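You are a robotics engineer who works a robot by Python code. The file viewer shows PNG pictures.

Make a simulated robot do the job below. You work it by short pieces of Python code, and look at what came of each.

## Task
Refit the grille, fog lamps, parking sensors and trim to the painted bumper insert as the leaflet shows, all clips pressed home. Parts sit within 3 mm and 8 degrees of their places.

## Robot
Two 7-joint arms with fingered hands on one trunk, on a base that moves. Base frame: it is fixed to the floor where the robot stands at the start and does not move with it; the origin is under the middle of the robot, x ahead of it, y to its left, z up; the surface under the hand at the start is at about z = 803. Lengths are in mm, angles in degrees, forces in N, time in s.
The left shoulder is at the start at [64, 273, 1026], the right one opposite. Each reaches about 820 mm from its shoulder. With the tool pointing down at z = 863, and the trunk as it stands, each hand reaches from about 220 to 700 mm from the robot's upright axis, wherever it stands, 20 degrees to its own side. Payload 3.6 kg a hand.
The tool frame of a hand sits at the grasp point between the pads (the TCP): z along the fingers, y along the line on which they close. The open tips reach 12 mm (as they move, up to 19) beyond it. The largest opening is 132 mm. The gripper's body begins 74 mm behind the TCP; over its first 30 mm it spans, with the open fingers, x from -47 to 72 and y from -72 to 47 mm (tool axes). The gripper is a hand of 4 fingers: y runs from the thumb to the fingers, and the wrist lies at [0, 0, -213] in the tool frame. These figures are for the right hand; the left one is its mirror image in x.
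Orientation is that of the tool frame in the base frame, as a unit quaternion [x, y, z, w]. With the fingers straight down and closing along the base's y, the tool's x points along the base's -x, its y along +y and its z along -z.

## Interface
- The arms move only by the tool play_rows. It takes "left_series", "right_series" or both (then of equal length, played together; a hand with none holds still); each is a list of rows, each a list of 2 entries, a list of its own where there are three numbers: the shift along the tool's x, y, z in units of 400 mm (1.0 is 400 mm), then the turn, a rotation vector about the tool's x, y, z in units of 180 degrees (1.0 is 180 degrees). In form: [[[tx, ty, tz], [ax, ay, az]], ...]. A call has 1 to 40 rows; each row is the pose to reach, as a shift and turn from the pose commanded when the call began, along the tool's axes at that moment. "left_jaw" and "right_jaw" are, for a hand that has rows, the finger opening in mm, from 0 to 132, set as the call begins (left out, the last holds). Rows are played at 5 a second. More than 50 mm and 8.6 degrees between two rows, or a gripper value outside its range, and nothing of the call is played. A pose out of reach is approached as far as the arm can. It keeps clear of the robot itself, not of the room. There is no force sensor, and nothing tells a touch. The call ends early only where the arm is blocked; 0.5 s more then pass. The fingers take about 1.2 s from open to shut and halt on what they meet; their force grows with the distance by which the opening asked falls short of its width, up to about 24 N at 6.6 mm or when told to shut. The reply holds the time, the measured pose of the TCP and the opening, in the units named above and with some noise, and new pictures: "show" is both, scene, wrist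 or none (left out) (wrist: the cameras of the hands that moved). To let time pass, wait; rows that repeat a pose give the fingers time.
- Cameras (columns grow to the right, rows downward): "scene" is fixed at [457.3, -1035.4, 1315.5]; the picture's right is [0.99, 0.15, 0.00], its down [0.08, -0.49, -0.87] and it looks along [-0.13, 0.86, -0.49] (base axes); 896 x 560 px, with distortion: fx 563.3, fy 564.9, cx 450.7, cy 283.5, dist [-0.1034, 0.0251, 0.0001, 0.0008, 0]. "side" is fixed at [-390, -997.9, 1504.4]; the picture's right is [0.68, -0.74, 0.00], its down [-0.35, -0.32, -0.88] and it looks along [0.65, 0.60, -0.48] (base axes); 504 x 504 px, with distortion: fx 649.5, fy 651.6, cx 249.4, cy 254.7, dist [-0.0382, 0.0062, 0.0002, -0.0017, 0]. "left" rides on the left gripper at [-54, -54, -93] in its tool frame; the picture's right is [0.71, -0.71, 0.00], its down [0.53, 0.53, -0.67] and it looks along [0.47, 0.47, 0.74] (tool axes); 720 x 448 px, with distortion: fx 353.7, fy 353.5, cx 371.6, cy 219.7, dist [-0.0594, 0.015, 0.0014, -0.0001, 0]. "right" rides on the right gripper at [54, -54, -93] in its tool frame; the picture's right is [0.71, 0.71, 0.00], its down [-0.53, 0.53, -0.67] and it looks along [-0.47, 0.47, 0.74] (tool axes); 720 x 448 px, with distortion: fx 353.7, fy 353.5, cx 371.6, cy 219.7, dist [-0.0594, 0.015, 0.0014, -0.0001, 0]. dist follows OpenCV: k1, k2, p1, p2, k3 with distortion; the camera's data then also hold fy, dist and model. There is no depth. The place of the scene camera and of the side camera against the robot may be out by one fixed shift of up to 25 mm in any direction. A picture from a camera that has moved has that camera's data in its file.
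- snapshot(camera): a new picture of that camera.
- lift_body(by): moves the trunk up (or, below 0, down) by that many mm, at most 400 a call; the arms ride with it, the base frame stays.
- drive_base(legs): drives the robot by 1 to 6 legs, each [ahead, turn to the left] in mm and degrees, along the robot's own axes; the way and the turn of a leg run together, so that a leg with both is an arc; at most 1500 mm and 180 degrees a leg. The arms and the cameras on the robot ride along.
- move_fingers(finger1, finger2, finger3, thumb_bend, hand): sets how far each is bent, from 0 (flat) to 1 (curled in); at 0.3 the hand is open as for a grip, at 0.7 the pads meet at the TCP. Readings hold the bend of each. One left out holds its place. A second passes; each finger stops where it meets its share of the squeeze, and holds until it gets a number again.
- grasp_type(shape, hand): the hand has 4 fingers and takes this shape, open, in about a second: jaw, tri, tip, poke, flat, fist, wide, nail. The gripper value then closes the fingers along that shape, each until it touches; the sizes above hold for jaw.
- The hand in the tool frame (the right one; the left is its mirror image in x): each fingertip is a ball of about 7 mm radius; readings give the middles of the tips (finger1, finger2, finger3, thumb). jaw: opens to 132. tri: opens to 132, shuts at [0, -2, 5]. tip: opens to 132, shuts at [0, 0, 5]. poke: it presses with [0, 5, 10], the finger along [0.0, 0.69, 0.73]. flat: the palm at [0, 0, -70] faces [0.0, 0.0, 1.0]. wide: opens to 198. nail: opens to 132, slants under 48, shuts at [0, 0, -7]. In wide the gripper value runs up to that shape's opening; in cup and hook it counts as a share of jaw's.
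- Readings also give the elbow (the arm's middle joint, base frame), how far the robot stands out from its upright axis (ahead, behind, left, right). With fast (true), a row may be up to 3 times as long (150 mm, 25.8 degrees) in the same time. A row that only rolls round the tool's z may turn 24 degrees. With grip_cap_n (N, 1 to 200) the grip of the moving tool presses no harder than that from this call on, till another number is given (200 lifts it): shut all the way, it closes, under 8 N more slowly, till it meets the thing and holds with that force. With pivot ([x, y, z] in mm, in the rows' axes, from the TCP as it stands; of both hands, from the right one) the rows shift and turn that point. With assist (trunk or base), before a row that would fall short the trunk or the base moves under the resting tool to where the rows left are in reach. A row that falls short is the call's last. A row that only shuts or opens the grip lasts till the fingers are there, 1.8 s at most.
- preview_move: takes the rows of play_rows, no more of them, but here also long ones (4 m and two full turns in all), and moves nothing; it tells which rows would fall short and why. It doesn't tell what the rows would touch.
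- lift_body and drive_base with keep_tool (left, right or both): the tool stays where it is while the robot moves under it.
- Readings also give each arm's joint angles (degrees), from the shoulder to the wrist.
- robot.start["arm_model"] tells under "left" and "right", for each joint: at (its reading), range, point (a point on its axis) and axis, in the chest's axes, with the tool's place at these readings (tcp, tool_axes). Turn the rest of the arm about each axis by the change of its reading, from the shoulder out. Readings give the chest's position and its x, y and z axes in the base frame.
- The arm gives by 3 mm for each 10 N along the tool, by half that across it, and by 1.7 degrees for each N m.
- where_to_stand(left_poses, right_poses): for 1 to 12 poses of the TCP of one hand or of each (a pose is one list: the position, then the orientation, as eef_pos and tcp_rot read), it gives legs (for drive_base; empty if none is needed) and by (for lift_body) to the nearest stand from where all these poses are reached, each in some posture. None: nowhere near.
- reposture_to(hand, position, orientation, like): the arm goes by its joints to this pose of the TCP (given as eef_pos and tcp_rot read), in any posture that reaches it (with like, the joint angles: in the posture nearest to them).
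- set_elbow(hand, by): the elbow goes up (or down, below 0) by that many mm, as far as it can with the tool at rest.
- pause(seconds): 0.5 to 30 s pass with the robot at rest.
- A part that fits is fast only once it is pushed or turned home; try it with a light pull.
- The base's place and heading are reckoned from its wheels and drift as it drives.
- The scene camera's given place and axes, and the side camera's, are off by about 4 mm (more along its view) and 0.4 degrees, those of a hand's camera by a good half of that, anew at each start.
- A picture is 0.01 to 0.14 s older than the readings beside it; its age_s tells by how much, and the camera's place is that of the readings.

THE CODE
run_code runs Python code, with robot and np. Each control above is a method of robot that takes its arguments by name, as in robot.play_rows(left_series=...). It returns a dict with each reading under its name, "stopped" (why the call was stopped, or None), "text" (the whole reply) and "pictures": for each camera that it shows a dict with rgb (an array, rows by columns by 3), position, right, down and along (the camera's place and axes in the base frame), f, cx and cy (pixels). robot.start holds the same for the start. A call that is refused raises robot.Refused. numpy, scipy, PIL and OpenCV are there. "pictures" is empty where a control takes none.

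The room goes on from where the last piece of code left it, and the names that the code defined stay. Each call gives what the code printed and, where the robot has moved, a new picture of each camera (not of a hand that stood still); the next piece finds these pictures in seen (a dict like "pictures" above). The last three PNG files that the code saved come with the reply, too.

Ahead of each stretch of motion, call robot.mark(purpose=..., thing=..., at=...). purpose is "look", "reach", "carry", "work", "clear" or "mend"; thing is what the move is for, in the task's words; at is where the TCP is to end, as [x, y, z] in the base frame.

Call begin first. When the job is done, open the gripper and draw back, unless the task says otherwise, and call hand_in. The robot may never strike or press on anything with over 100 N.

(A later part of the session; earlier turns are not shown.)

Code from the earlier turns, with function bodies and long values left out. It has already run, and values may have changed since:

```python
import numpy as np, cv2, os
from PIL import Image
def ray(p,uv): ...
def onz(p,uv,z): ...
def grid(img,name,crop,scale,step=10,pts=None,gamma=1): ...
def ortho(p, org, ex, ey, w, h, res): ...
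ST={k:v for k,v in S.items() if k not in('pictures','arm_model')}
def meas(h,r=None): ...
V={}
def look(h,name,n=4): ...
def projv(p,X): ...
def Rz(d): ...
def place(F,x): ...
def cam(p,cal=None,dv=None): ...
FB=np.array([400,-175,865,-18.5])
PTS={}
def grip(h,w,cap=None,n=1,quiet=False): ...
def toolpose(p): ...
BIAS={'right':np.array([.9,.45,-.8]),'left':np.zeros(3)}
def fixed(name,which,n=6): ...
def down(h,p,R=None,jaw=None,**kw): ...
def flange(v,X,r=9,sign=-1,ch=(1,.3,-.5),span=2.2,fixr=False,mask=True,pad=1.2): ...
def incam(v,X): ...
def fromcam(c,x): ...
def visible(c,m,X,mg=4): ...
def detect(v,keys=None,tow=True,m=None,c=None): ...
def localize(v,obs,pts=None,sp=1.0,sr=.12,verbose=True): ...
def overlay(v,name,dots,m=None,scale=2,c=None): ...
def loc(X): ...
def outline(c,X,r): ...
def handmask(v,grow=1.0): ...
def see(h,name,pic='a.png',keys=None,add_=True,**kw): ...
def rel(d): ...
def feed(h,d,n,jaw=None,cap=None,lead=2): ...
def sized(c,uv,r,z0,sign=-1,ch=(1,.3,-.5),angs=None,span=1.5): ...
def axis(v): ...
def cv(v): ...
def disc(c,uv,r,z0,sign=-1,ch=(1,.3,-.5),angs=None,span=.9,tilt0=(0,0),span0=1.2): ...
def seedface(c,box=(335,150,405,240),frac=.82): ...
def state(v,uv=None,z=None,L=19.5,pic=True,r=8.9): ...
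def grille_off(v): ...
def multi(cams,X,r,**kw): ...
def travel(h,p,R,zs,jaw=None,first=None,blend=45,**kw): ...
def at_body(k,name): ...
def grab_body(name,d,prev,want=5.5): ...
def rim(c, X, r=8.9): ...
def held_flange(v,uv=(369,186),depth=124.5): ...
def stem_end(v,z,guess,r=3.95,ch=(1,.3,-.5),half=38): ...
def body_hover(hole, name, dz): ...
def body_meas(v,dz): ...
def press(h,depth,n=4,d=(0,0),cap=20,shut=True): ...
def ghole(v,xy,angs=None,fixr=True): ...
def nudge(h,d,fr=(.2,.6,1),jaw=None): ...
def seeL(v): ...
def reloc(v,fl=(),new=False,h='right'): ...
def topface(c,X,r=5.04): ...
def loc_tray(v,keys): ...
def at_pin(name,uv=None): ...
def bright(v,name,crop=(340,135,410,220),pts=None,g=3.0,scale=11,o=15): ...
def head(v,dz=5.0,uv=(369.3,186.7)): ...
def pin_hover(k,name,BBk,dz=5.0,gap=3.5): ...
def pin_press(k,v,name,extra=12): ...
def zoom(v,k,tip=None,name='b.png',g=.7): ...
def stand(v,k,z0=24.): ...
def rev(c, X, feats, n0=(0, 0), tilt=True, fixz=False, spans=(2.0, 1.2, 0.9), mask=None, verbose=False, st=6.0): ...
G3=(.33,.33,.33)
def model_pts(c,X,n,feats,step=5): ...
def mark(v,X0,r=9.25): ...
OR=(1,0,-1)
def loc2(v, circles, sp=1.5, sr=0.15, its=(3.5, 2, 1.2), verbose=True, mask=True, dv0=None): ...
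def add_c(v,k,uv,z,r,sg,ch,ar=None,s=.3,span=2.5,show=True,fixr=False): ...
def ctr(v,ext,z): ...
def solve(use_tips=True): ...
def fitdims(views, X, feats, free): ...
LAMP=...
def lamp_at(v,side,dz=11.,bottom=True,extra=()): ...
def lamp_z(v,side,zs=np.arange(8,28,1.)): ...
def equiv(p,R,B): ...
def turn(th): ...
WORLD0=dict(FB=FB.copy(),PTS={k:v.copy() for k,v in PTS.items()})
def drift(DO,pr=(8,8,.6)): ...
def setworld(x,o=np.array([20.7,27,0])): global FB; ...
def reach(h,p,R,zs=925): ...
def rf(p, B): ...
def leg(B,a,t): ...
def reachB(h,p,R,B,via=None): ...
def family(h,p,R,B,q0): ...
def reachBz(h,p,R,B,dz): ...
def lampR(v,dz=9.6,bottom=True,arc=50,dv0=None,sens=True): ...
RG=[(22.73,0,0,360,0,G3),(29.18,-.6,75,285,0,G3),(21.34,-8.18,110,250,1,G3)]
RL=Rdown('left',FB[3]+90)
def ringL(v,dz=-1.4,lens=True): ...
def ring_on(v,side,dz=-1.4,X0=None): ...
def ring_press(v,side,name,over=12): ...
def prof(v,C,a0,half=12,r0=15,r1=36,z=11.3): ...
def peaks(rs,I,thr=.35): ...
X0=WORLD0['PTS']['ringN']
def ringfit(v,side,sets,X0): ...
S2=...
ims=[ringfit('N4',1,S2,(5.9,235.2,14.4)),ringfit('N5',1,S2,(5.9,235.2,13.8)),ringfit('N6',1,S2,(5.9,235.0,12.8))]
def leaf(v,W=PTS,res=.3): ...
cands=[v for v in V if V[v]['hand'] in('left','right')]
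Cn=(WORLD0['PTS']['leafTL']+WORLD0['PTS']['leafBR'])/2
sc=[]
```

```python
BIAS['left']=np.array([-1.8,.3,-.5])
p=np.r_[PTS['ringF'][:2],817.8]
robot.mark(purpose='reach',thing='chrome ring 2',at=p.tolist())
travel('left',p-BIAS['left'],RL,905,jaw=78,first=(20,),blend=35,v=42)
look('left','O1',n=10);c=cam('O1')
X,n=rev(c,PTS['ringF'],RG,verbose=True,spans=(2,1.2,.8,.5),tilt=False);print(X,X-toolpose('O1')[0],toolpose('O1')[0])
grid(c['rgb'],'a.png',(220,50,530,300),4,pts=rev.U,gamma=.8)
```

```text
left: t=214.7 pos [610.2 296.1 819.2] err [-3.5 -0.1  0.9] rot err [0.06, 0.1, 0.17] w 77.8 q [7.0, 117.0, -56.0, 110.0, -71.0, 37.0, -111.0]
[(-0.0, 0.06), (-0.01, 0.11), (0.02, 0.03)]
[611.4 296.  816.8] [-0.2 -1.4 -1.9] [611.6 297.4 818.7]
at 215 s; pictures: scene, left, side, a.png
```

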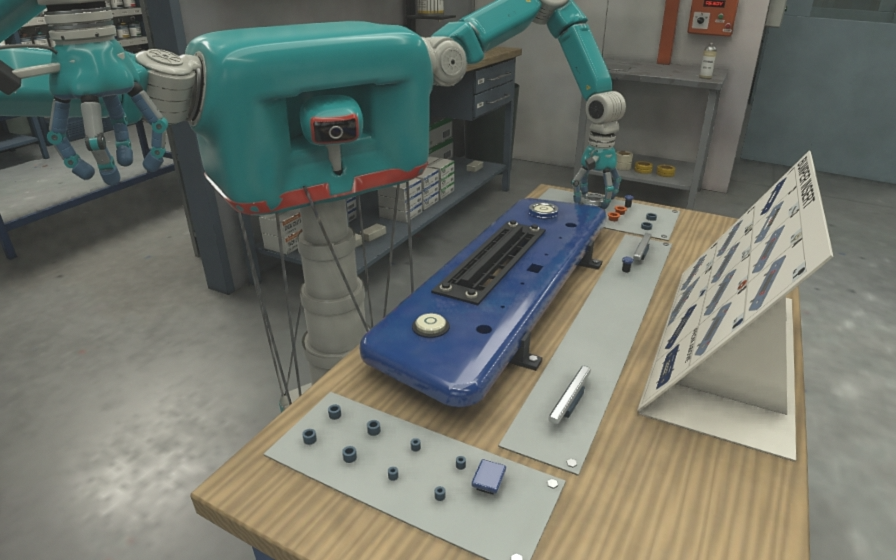

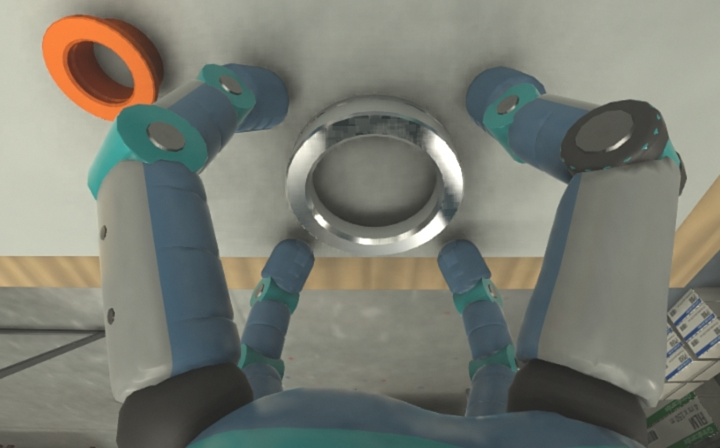

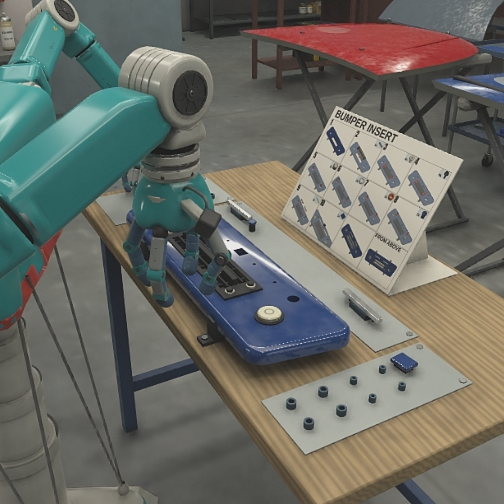

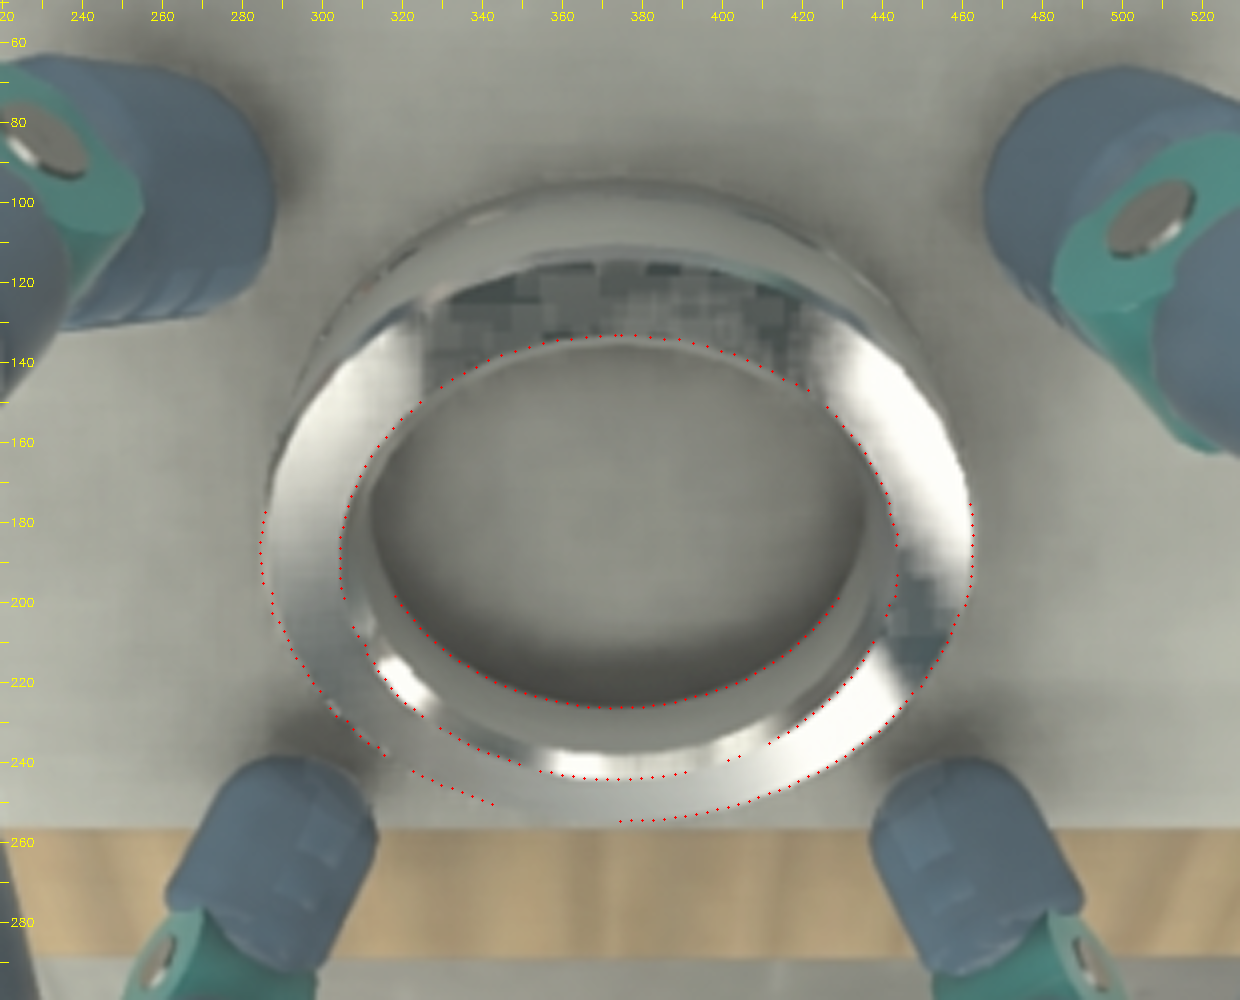

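```python
grip('left',0,cap=4)
look('left','O2',n=8);print(ST['left_fingertips']);c=cam('O2')
X,n=rev(c,toolpose('O2')[0]+[.3,.1,-1.6],RG,verbose=True,spans=(1.2,.8,.5),mask=handmask('O2',.8));d=X-toolpose('O2')[0];print(d,np.degrees(n[:2]))
if -4<d[2]<2 and np.degrees(np.hypot(*n[:2]))<3:
    p=place(FB,(5.9-.25,-235.2-.2,26))
    robot.mark(purpose='carry',thing='chrome ring 2',at=p.tolist())
    travel('left',p-[-.5,-.5,-1.],RL,908,first=(4,14,30),blend=25,v=44)
    look('left','O3',n=10);print(ST['left_fingertips'])
    c=cam('O3');Xl,_=rev(c,place(FB,(5.9,-235.2,11.3)),LAMP[:2],tilt=False,verbose=True,spans=(3,2,1.2,.9));print('lamp unlocalised',loc(Xl))
    V['O3']['dv']=None;t=ring_on('O3',-1)
```

```text
left: t=216.3 pos [610.2 296.1 819.2] err [-3.5 -0.1  0.9] rot err [0.0, 0.0, 0.17] w 55.6 q [7.0, 117.0, -56.0, 110.0, -71.0, 37.0, -111.0]
[[-35.2, 0.4, 4.5], [-0.2, 34.8, 5.1], [34.1, 0.3, 5.8], [0.4, -33.9, 4.9]]
[(-0.01, 0.05), (0.02, 0.12), (-0.02, 0.03)]
[ 0.2  0.2 -1.2] [-0.5 -0.2]
left: t=221.8 pos [ 331.7 -384.3  883.9] err [-0.9 -0.7 -1.8] rot err [0.12, 0.19, 0.01] w 55.3 q [88.0, -1.0, -64.0, 41.0, -104.0, 90.0, -51.0]
[[-33.7, -0.4, 5.0], [-0.2, 34.8, 5.1], [33.7, -0.1, 5.0], [0.4, -33.9, 4.9]]
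[(-0.04, 0.04), (0.05, 0.04)]
lamp unlocalised [   5.6 -234.6   12. ]
O3 dv [0.23, -0.6, -0.65] [0.03, -0.02, -0.01] [(9.03, 60, -0.03, 0.04), (5.91, 60, 0.06, 0.04)]
[(0.0, 0.04), (0.01, 0.07)]
ring [   6.5 -233.9   24.7] off [0.6 1.3] lean [-0.1 -0.6] axis [   6.3 -234.2   26.4]
at 222 s; pictures: scene, left, side, b.png
```

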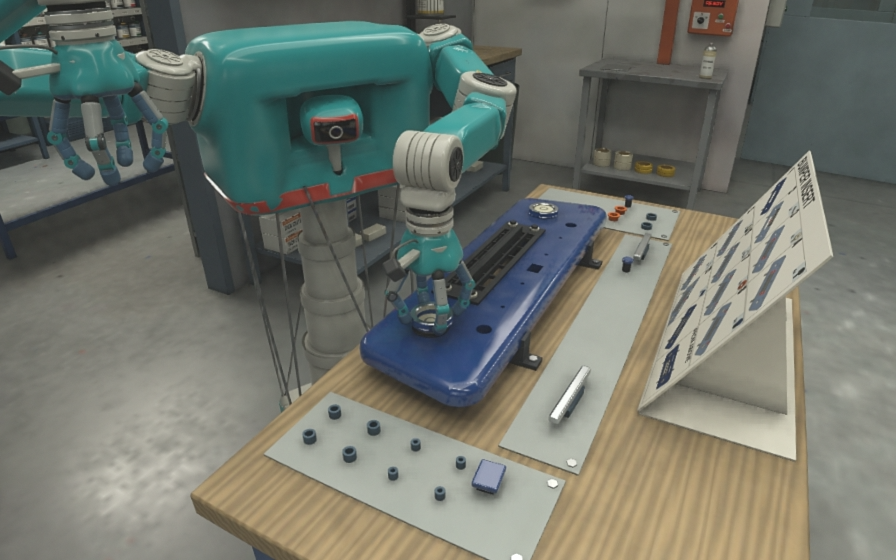

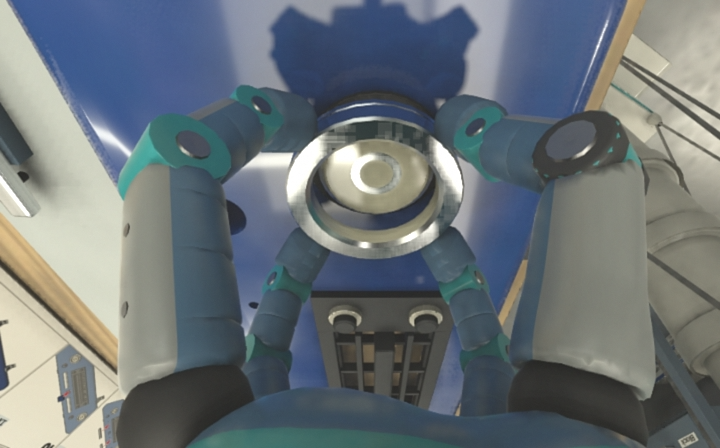

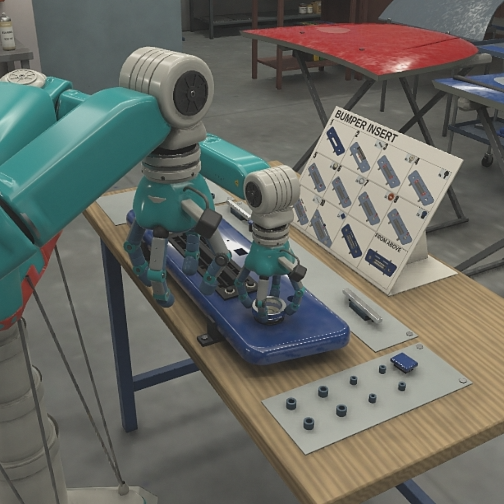

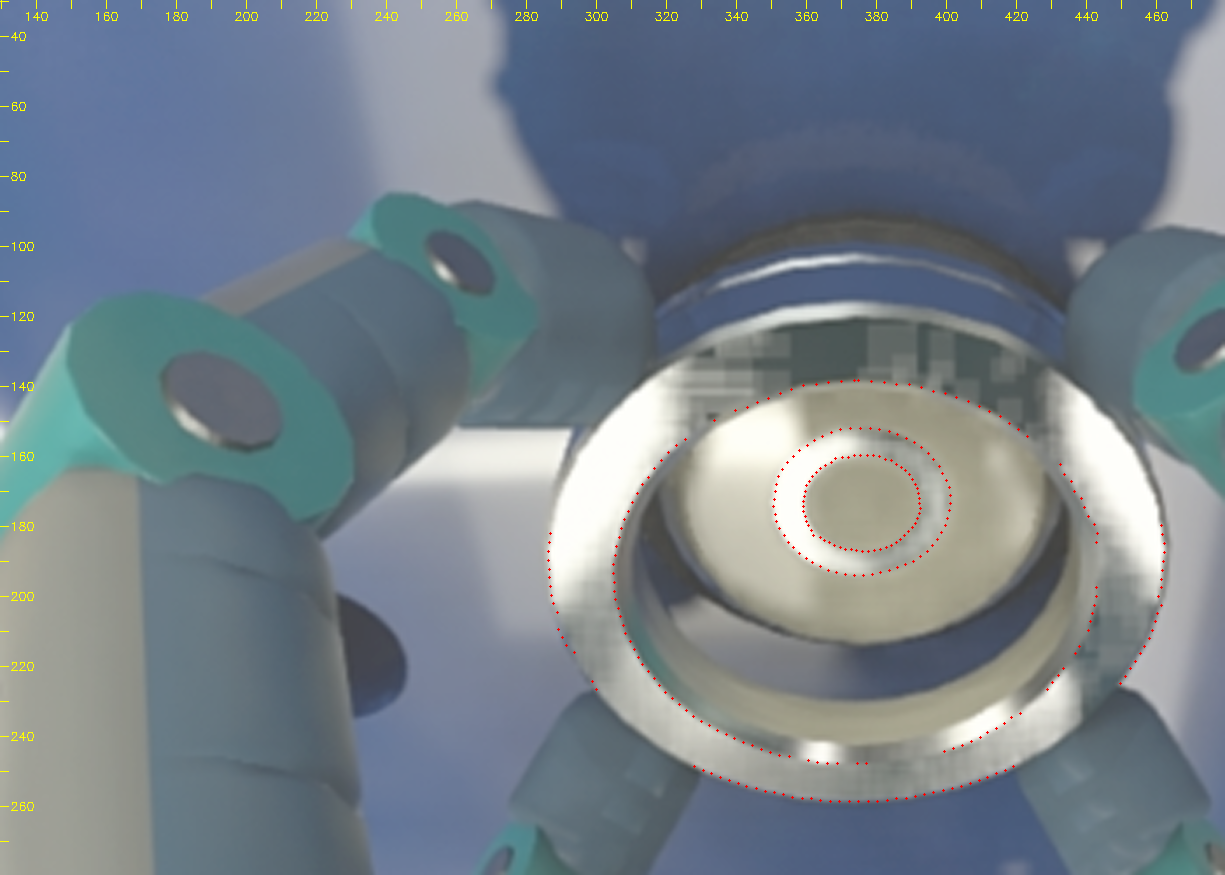

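```python
feed('left',rel((-.6,-1.55,-10.2)),5,lead=1)
look('left','O4',n=8);print(ST['left_fingertips']);t=ring_on('O4',-1)
if t[2]<16:
    grip('left',66)
    look('left','O5',n=8);t=ring_on('O5',-1,X0=(5.9,-235.2,13.5));ringfit('O5',-1,S2,t)
```

```text
left: t=223.1 pos [ 331.  -384.3  875.3] err [-0.5  0.5 -0.2] rot err [0.02, 0.26, 0.01] w 55.3 q [87.0, -2.0, -64.0, 40.0, -105.0, 89.0, -52.0]
[[-34.5, -0.1, 5.0], [-0.2, 34.8, 5.1], [33.7, -0.1, 5.0], [0.4, -33.9, 4.9]]
O4 dv [0.7, -1.73, -0.54] [0.02, -0.02, -0.0] [(9.03, 60, -0.05, 0.03), (5.91, 60, 0.07, 0.03)]
[(0.02, 0.06), (-0.03, 0.08)]
ring [   6.3 -235.3   14.2] off [ 0.4 -0.1] lean [ 0.5 -0.8] axis [   5.9 -235.7   16.2]
left: t=224.2 pos [ 333.  -383.6  875.5] err [ 1.5  1.2 -0. ] rot err [-0.04, 0.16, 0.17] w 65.2 q [87.0, -2.0, -64.0, 40.0, -105.0, 89.0, -52.0]
O5 dv [0.57, -0.67, -1.02] [0.03, -0.02, -0.0] [(9.03, 60, -0.03, 0.03), (5.91, 60, 0.08, 0.04)]
[(0.01, 0.04), (-0.01, 0.06)]
ring [   6.2 -235.8   14.4] off [ 0.3 -0.6] lean [ 0.1 -0.6] axis [   6.3 -235.5   16.5]
[(0.0, 0.03), (0.02, 0.01), (-0.03, 0.05), (0.0, 0.08), (-0.02, 0.05), (0.03, 0.04), (-0.02, 0.04)]
O5 ring [0.29, -0.56, 14.33] lean [0.09, -0.54]
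at 224 s; pictures: scene, left, side, b.png, a.png
```

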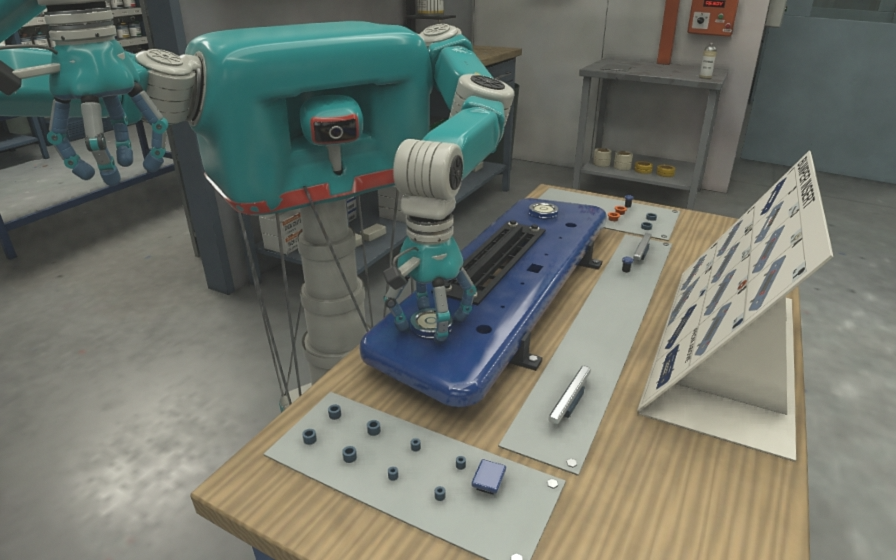

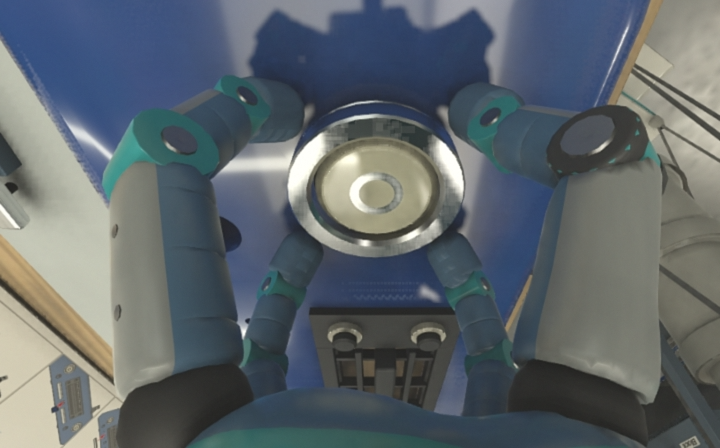

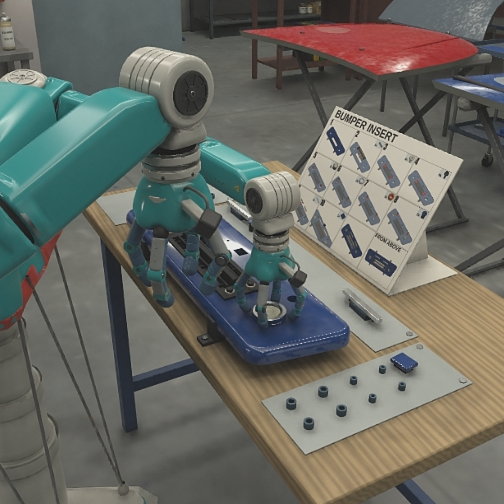

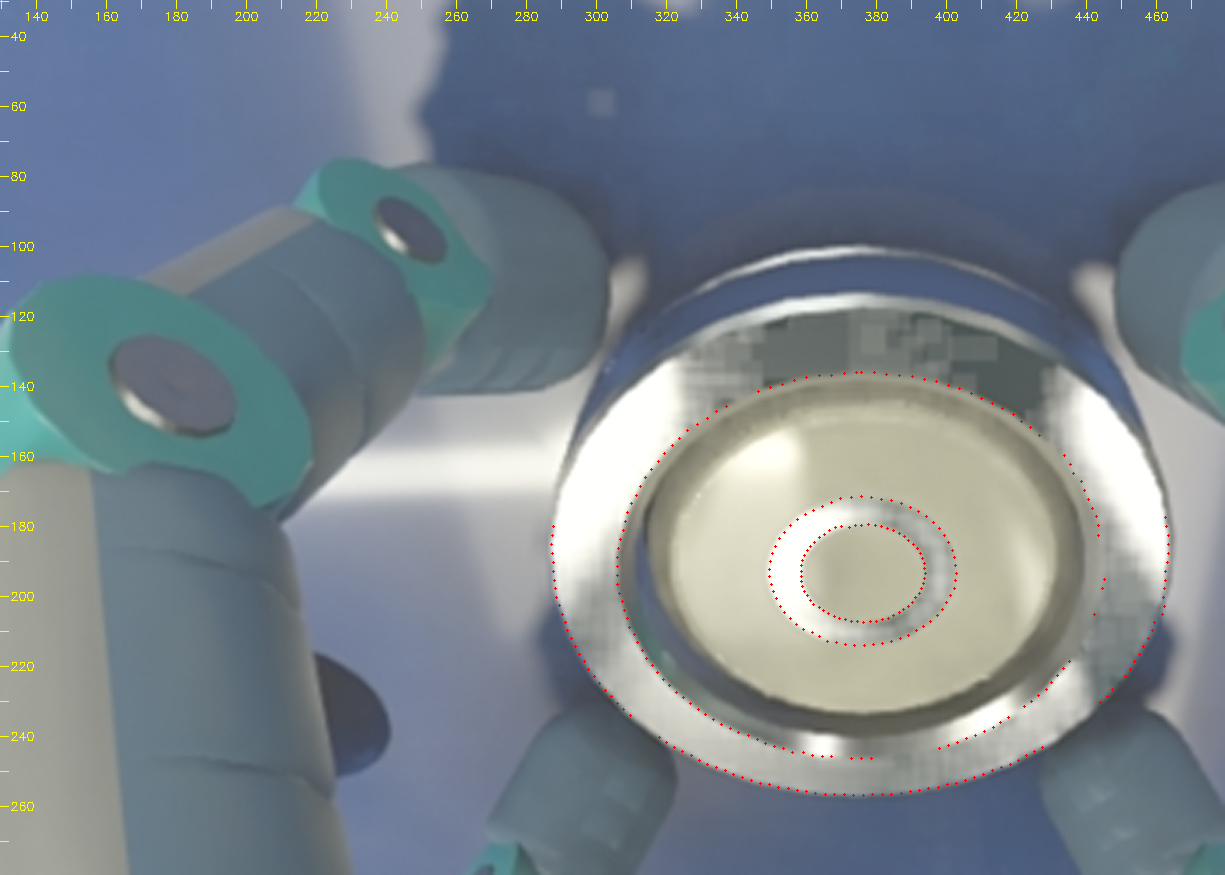

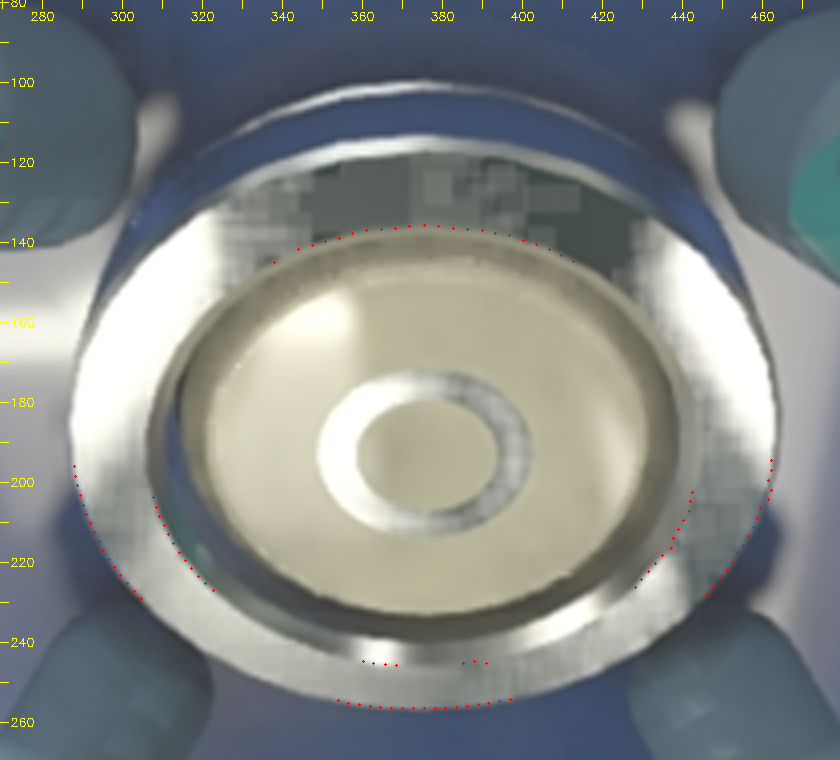

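```python
ring_press('O5',-1,'chrome ring 2',over=11)
look('left','O6',n=8);print(ST['left_fingertips']);t=ring_on('O6',-1,X0=(5.9,-235.5,13.5));ringfit('O6',-1,S2,(5.9,-235.6,13.5))
W=WORLD0['PTS']
c=cam('O1');ims=[]
HOLD0=[(8.4,0,0,360,1,(1,0,0)),(14.0,0,80,280,-1,OR)]
X,n=rev(c,PTS['or2'],HOLD0,verbose=True,spans=(3,2,1.2,.8),tilt=False,mask=handmask('O1',1.2));print(X,PTS['or2'])
grid(c['rgb'],'c.png',(30,5,180,130),7,pts=rev.U,gamma=.8)
```

```text
left: t=224.9 pos [ 329.5 -384.6  887.7] err [-1.5 -0.3 -1.8] rot err [-0.04, 0.16, 0.01] w 65.1 q [88.0, -1.0, -64.0, 41.0, -104.0, 90.0, -51.0]
left: t=227.3 pos [ 330.1 -384.4  886.2] err [-0.9 -0.1 12.9] rot err [-0.41, -0.01, 0.01] w 38.7 q [88.0, -2.0, -64.0, 40.0, -104.0, 89.0, -52.0]
[[-26.3, -0.2, 4.8], [0.3, 26.4, 5.3], [25.1, -0.2, 4.0], [-0.2, -25.2, 4.6]]
O6 dv [-0.36, 0.09, -0.89] [0.03, 0.02, 0.0] [(9.03, 60, -0.03, 0.04), (5.91, 60, 0.08, 0.03)]
[(0.01, 0.05), (-0.0, 0.06)]
ring [   5.7 -236.7   14.8] off [-0.2 -1.5] lean [ 0.1 -0.2] axis [   5.  -236.6   27. ]
[(0.01, 0.04), (0.17, 0.07), (0.02, 0.02), (0.12, 0.07), (-0.1, 0.05), (-0.01, 0.08), (-0.01, 0.02)]
O6 ring [-0.29, -1.22, 14.35] lean [0.32, -0.59]
[(-0.05, 0.04), (0.15, 0.03)]
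[667.4 234.3 814.6] [668.6 235.  813.8]
at 227 s; pictures: scene, left, side, b.png, a.png, c.png
```

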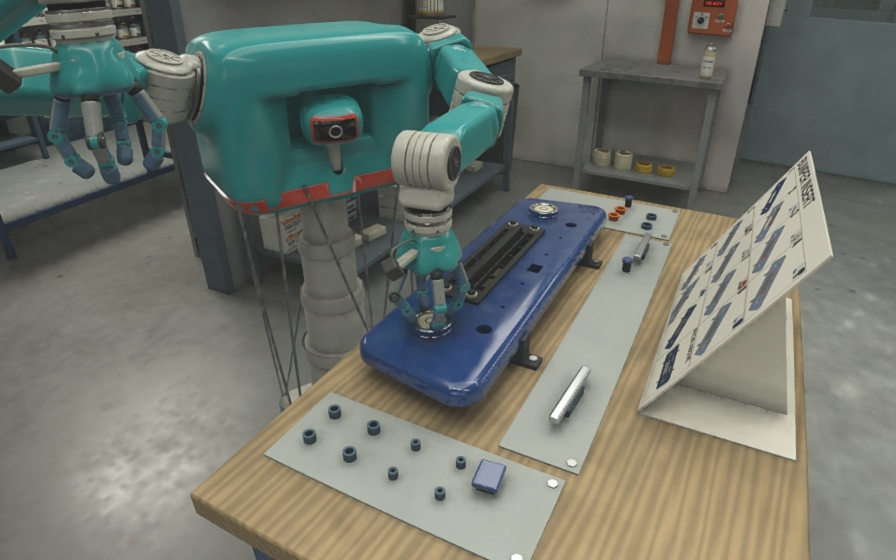

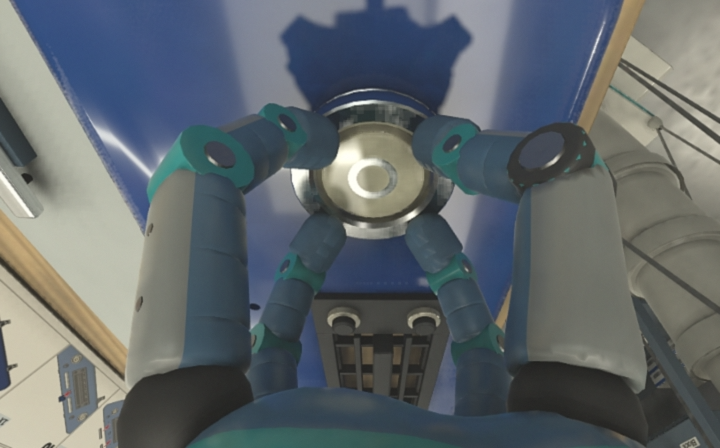

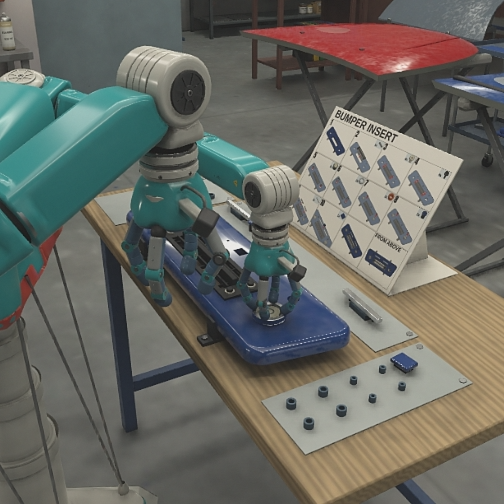

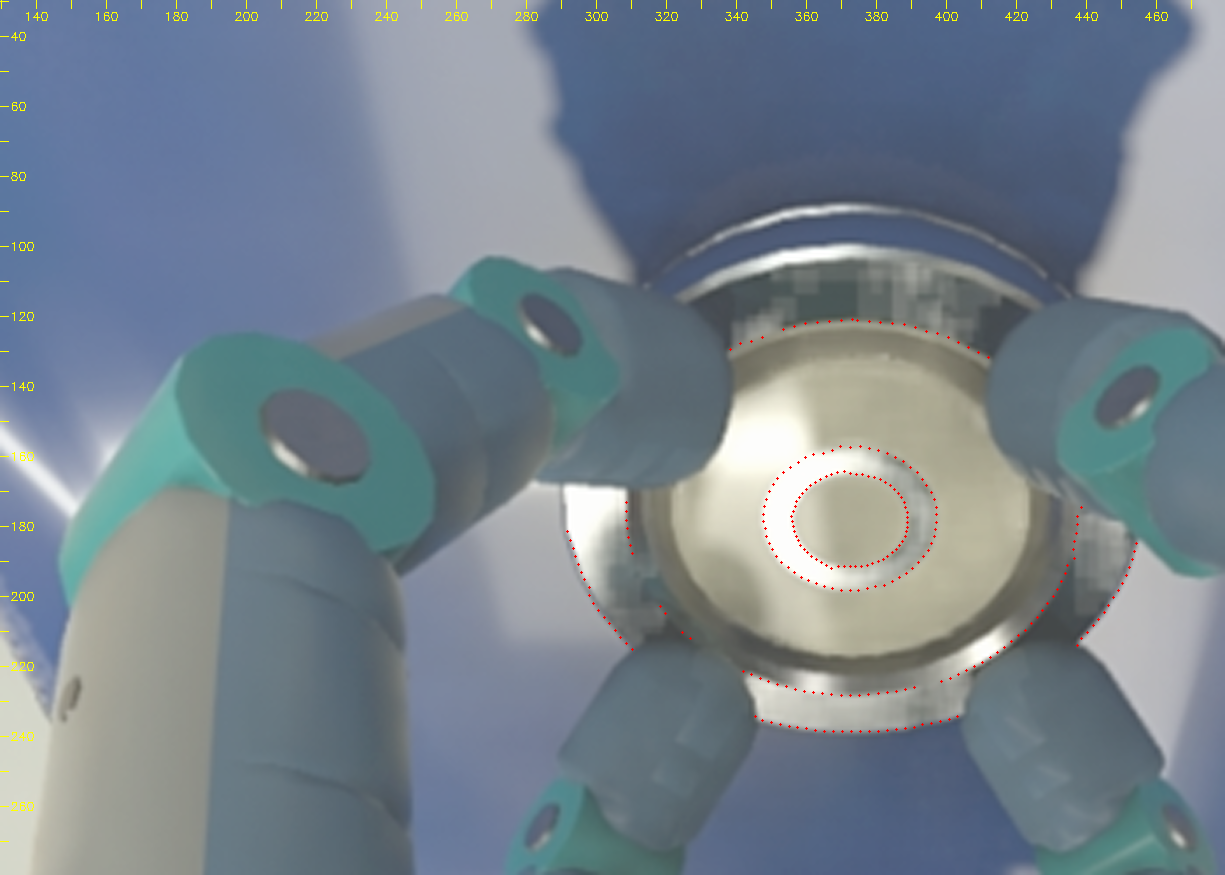

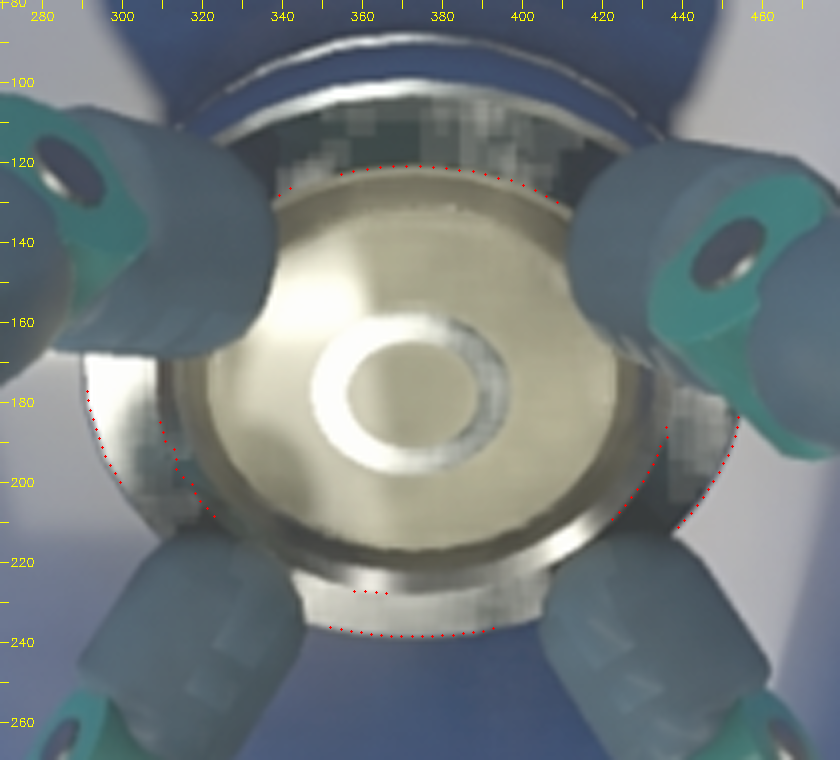

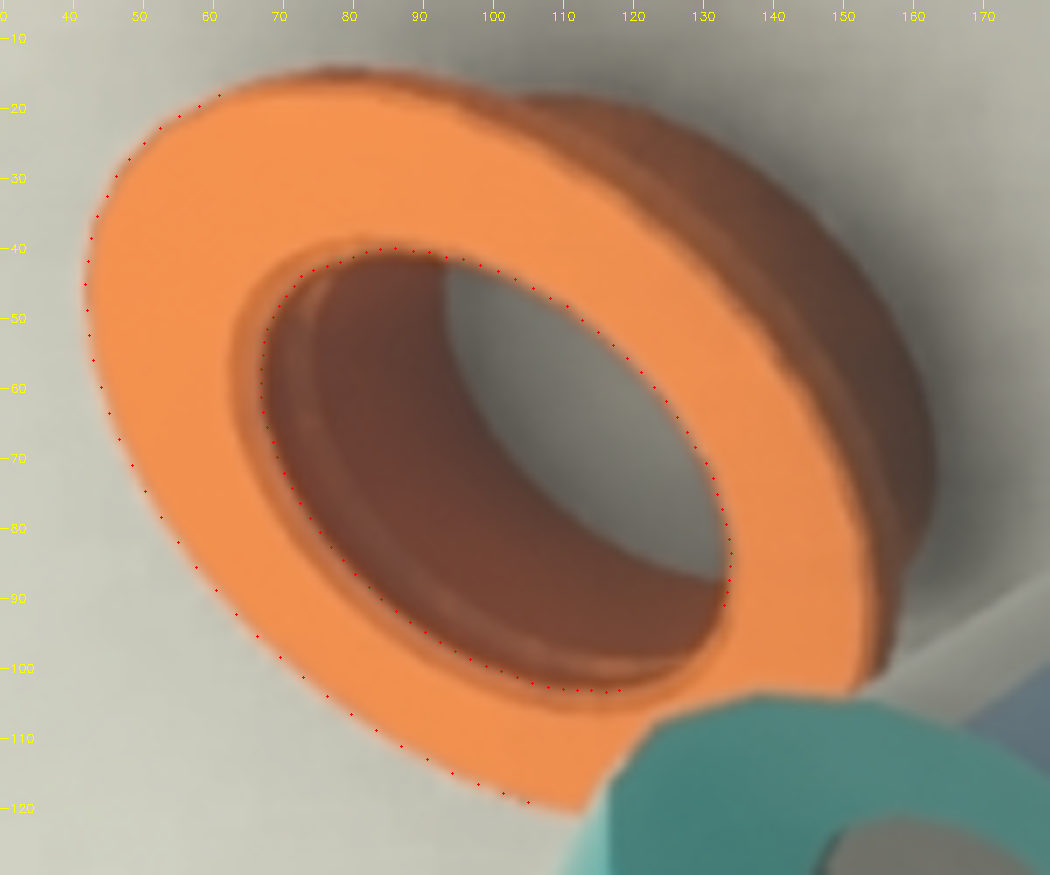

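```python
BIAS['left']=np.array([-1.8,1.5,0])
p=np.r_[PTS['or1'][:2],819.3]
robot.mark(purpose='reach',thing='sensor holder 1',at=p.tolist())
travel('left',p-BIAS['left'],RL,905,jaw=44,first=(20,),blend=35,v=47)
look('left','P1',n=10);c=cam('P1')
X,n=rev(c,np.r_[PTS['or1'][:2],814.],HOLD0,verbose=True,spans=(3,2,1.2,.8),tilt=False);print(X,X-toolpose('P1')[0],toolpose('P1')[0])
grid(c['rgb'],'a.png',(290,100,460,250),7,pts=rev.U,gamma=.8)
```

```text
left: t=231.9 pos [648.6 192.3 819.7] err [-1.5  1.4  0.4] rot err [0.02, 0.25, 0.17] w 43.5 q [24.0, 100.0, -50.0, 104.0, -86.0, 59.0, -95.0]
[(-0.05, 0.07), (0.07, 0.05)]
[648.4 192.1 817. ] [-1.2 -1.  -3.8] [649.6 193.1 820.8]
at 232 s; pictures: scene, left, side, a.png
```

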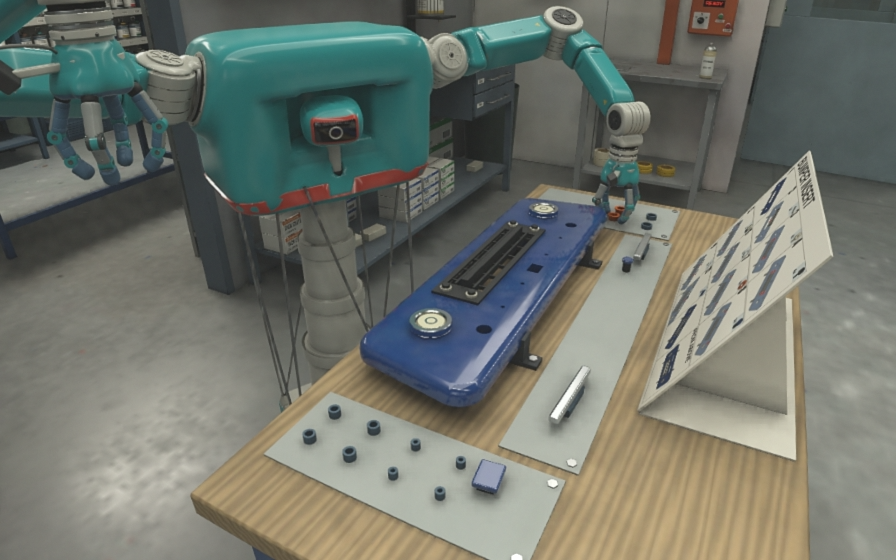

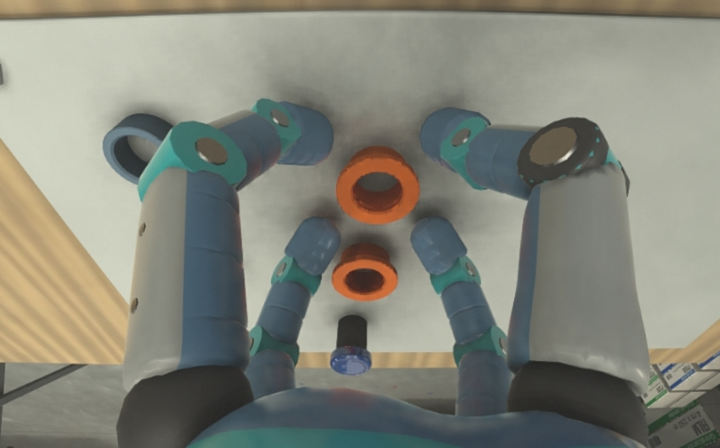

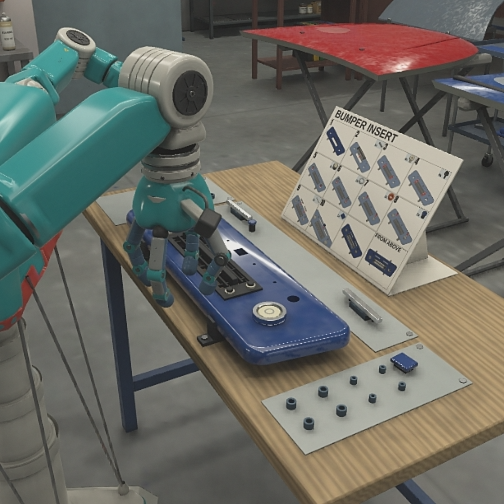

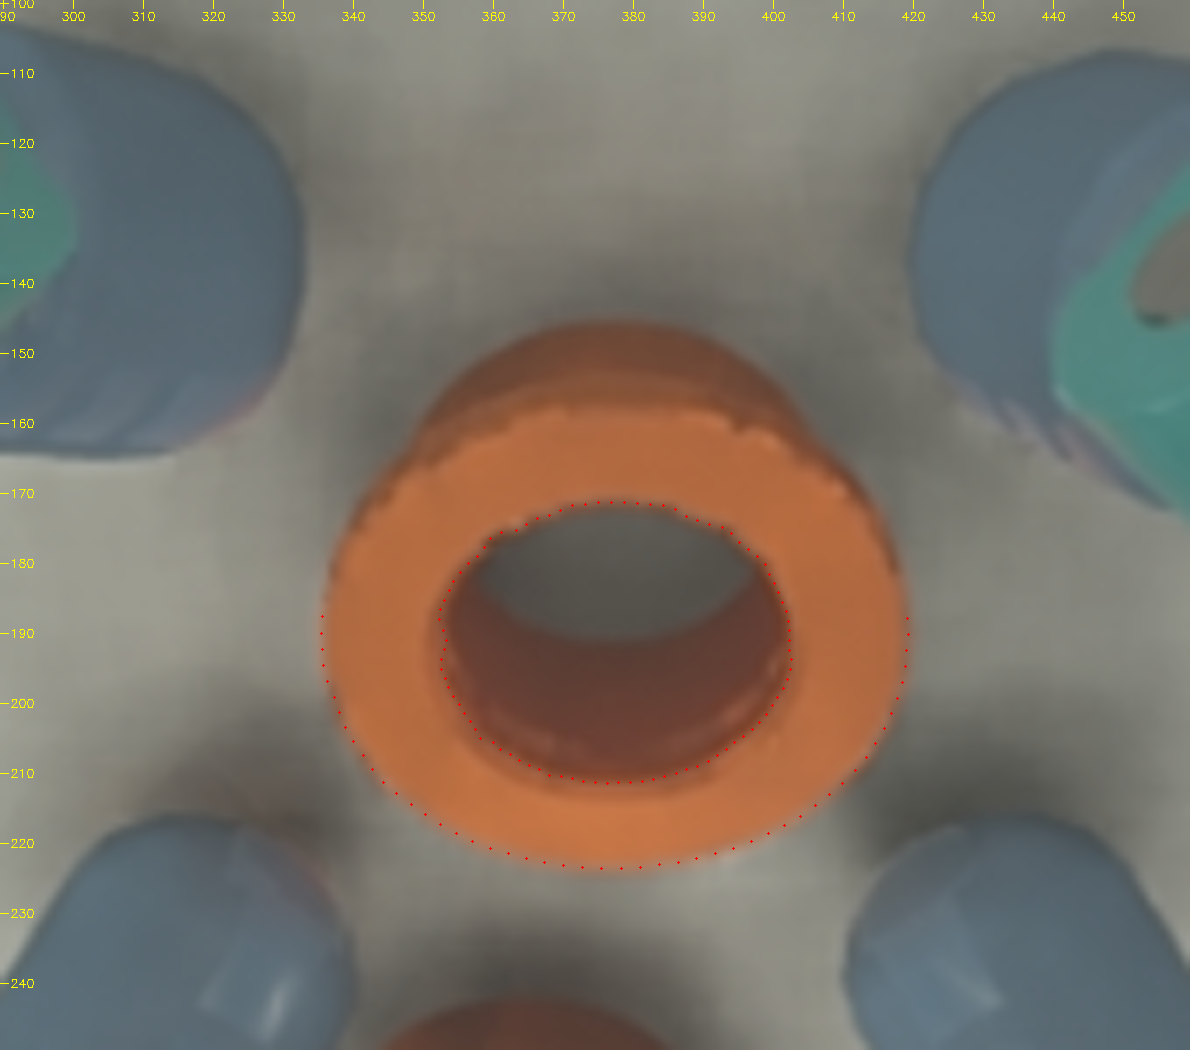

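```python
c=cam('P1');tz=(toolpose('P1')[0][2]+meas('left')[0][2])/2;off=toolpose('P1')[0][2]-tz;zt=802.7+off
def zat(uv,Xref):
    d=ray(c,np.array(uv,float));o=c['position'];t=np.linalg.norm((Xref-o)[:2])/np.linalg.norm(d[:2]);return (o+t*d)[2]-zt
Xb=onz(c,(377,191.3),zt);print('bore wall top',zat((377,211.3),Xb),'chamfer top (r+.5)',zat((377,213.7),Xb+rel((0,.5,0))))
for H in(11,11.5,12,12.5):
    X,n=rev(c,np.r_[PTS['or1'][:2],zt+H],[(8.4,0,0,360,1,(1,0,0)),(14.3,-.4,80,280,-1,(1,0,0))],tilt=False,fixz=True,spans=(3,2,1.2,.8));print(H,X-toolpose('P1')[0],rev.res)
    V['P1']['dv']=np.zeros(6)
    if H==12: XH=X
H0=[(8.2,-.6,120,240,1,(1,0,0)),(8.2,-12,130,230,1,(1,0,-1)),(14.5,-.4,80,280,-1,(1,0,-1)),(14.1,0,-50,50,-1,(1,0,0)),(14.5,-2.2,-30,30,-1,(1,0,0)),(11.1,-11.6,-50,50,-1,(1,0,-1))]
HD=fitdims(['P1'],XH,H0,[1,1,1,1,1,1])
grid(c['rgb'],'a.png',(320,130,440,235),9,pts=model_pts(c,XH,np.array([0,0,1.]),HD,8),gamma=.7)
```

```text
bore wall top 11.686652542224465 chamfer top (r+.5) 12.412115919916005
11 [-0.6  1.2 -6.5] [(0.13, 0.14), (0.29, 0.07)]
11.5 [-0.7  0.7 -6. ] [(0.11, 0.11), (0.28, 0.07)]
12 [-0.8  0.3 -5.5] [(0.07, 0.07), (0.27, 0.06)]
12.5 [-0.9 -0.1 -5. ] [(0.05, 0.07), (0.22, 0.08)]
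8.42 0.01 0.025
8.7 -12.12 0.037
14.13 0.25 0.045
14.25 0.82 0.164
11.72 -6.37 0.064
11.0 -12.3 0.026
at 232 s; pictures: a.png
```

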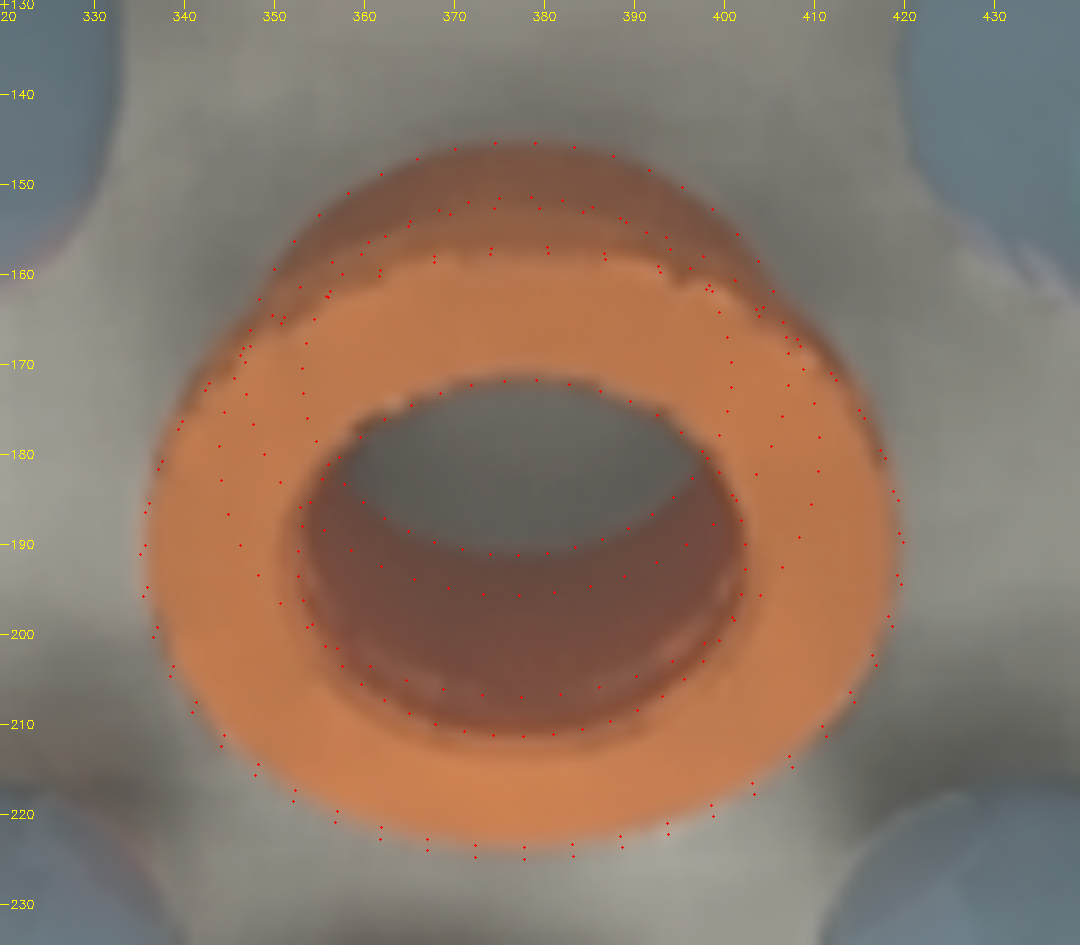

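```python
HOLD=[(8.42,-.5,100,260,1,(1,0,0)),(8.5,-.3,-70,70,1,(1,0,0)),(14.1,-.3,80,280,-1,(1,0,-1)),(8.6,-12.6,135,225,1,(1,0,-1)),(10.95,-12.8,-50,50,-1,(1,0,-1))]
X,n=rev(c,XH+[0,0,.7],HOLD,verbose=True,spans=(1.2,.8,.6));print(X-toolpose('P1')[0],np.degrees(n[:2]))
feed('left',(-.8,-.3,.7),1,lead=1)
grip('left',0,cap=2.5)
look('left','P2',n=10);c=cam('P2');print(ST['left_fingertips'])
X,n=rev(c,toolpose('P2')[0]+[0,0,-4.5],HOLD[:4],verbose=True,spans=(2,1.2,.8,.6));print(X-toolpose('P2')[0],np.degrees(n[:2]))
grid(c['rgb'],'a.png',(300,110,450,250),7,pts=rev.U,gamma=.7)
```

```text
[(0.01, 0.03), (0.03, 0.05), (0.0, 0.02), (-0.01, 0.02), (-0.01, 0.02)]
[-0.9 -0.1 -4.7] [ 0.2 -0.9]
left: t=232.4 pos [647.6 192.  819.8] err [-1.7  1.4 -0.2] rot err [-0.04, 0.16, 0.17] w 43.5 q [24.0, 101.0, -50.0, 105.0, -85.0, 59.0, -95.0]
left: t=233.7 pos [647.4 191.9 819.6] err [-1.9  1.3 -0.4] rot err [0.06, 0.1, 0.01] w 24.1 q [24.0, 101.0, -50.0, 105.0, -85.0, 59.0, -95.0]
[[-20.5, -0.4, 5.0], [0.2, 17.9, 4.9], [17.7, 0.2, 4.6], [0.1, -18.0, 5.1]]
[(0.02, 0.04), (-0.01, 0.04), (0.0, 0.04), (0.0, 0.01)]
[ 1.4 -0.3 -6. ] [ 0.2 -0.3]
at 234 s; pictures: scene, left, side, a.png
```

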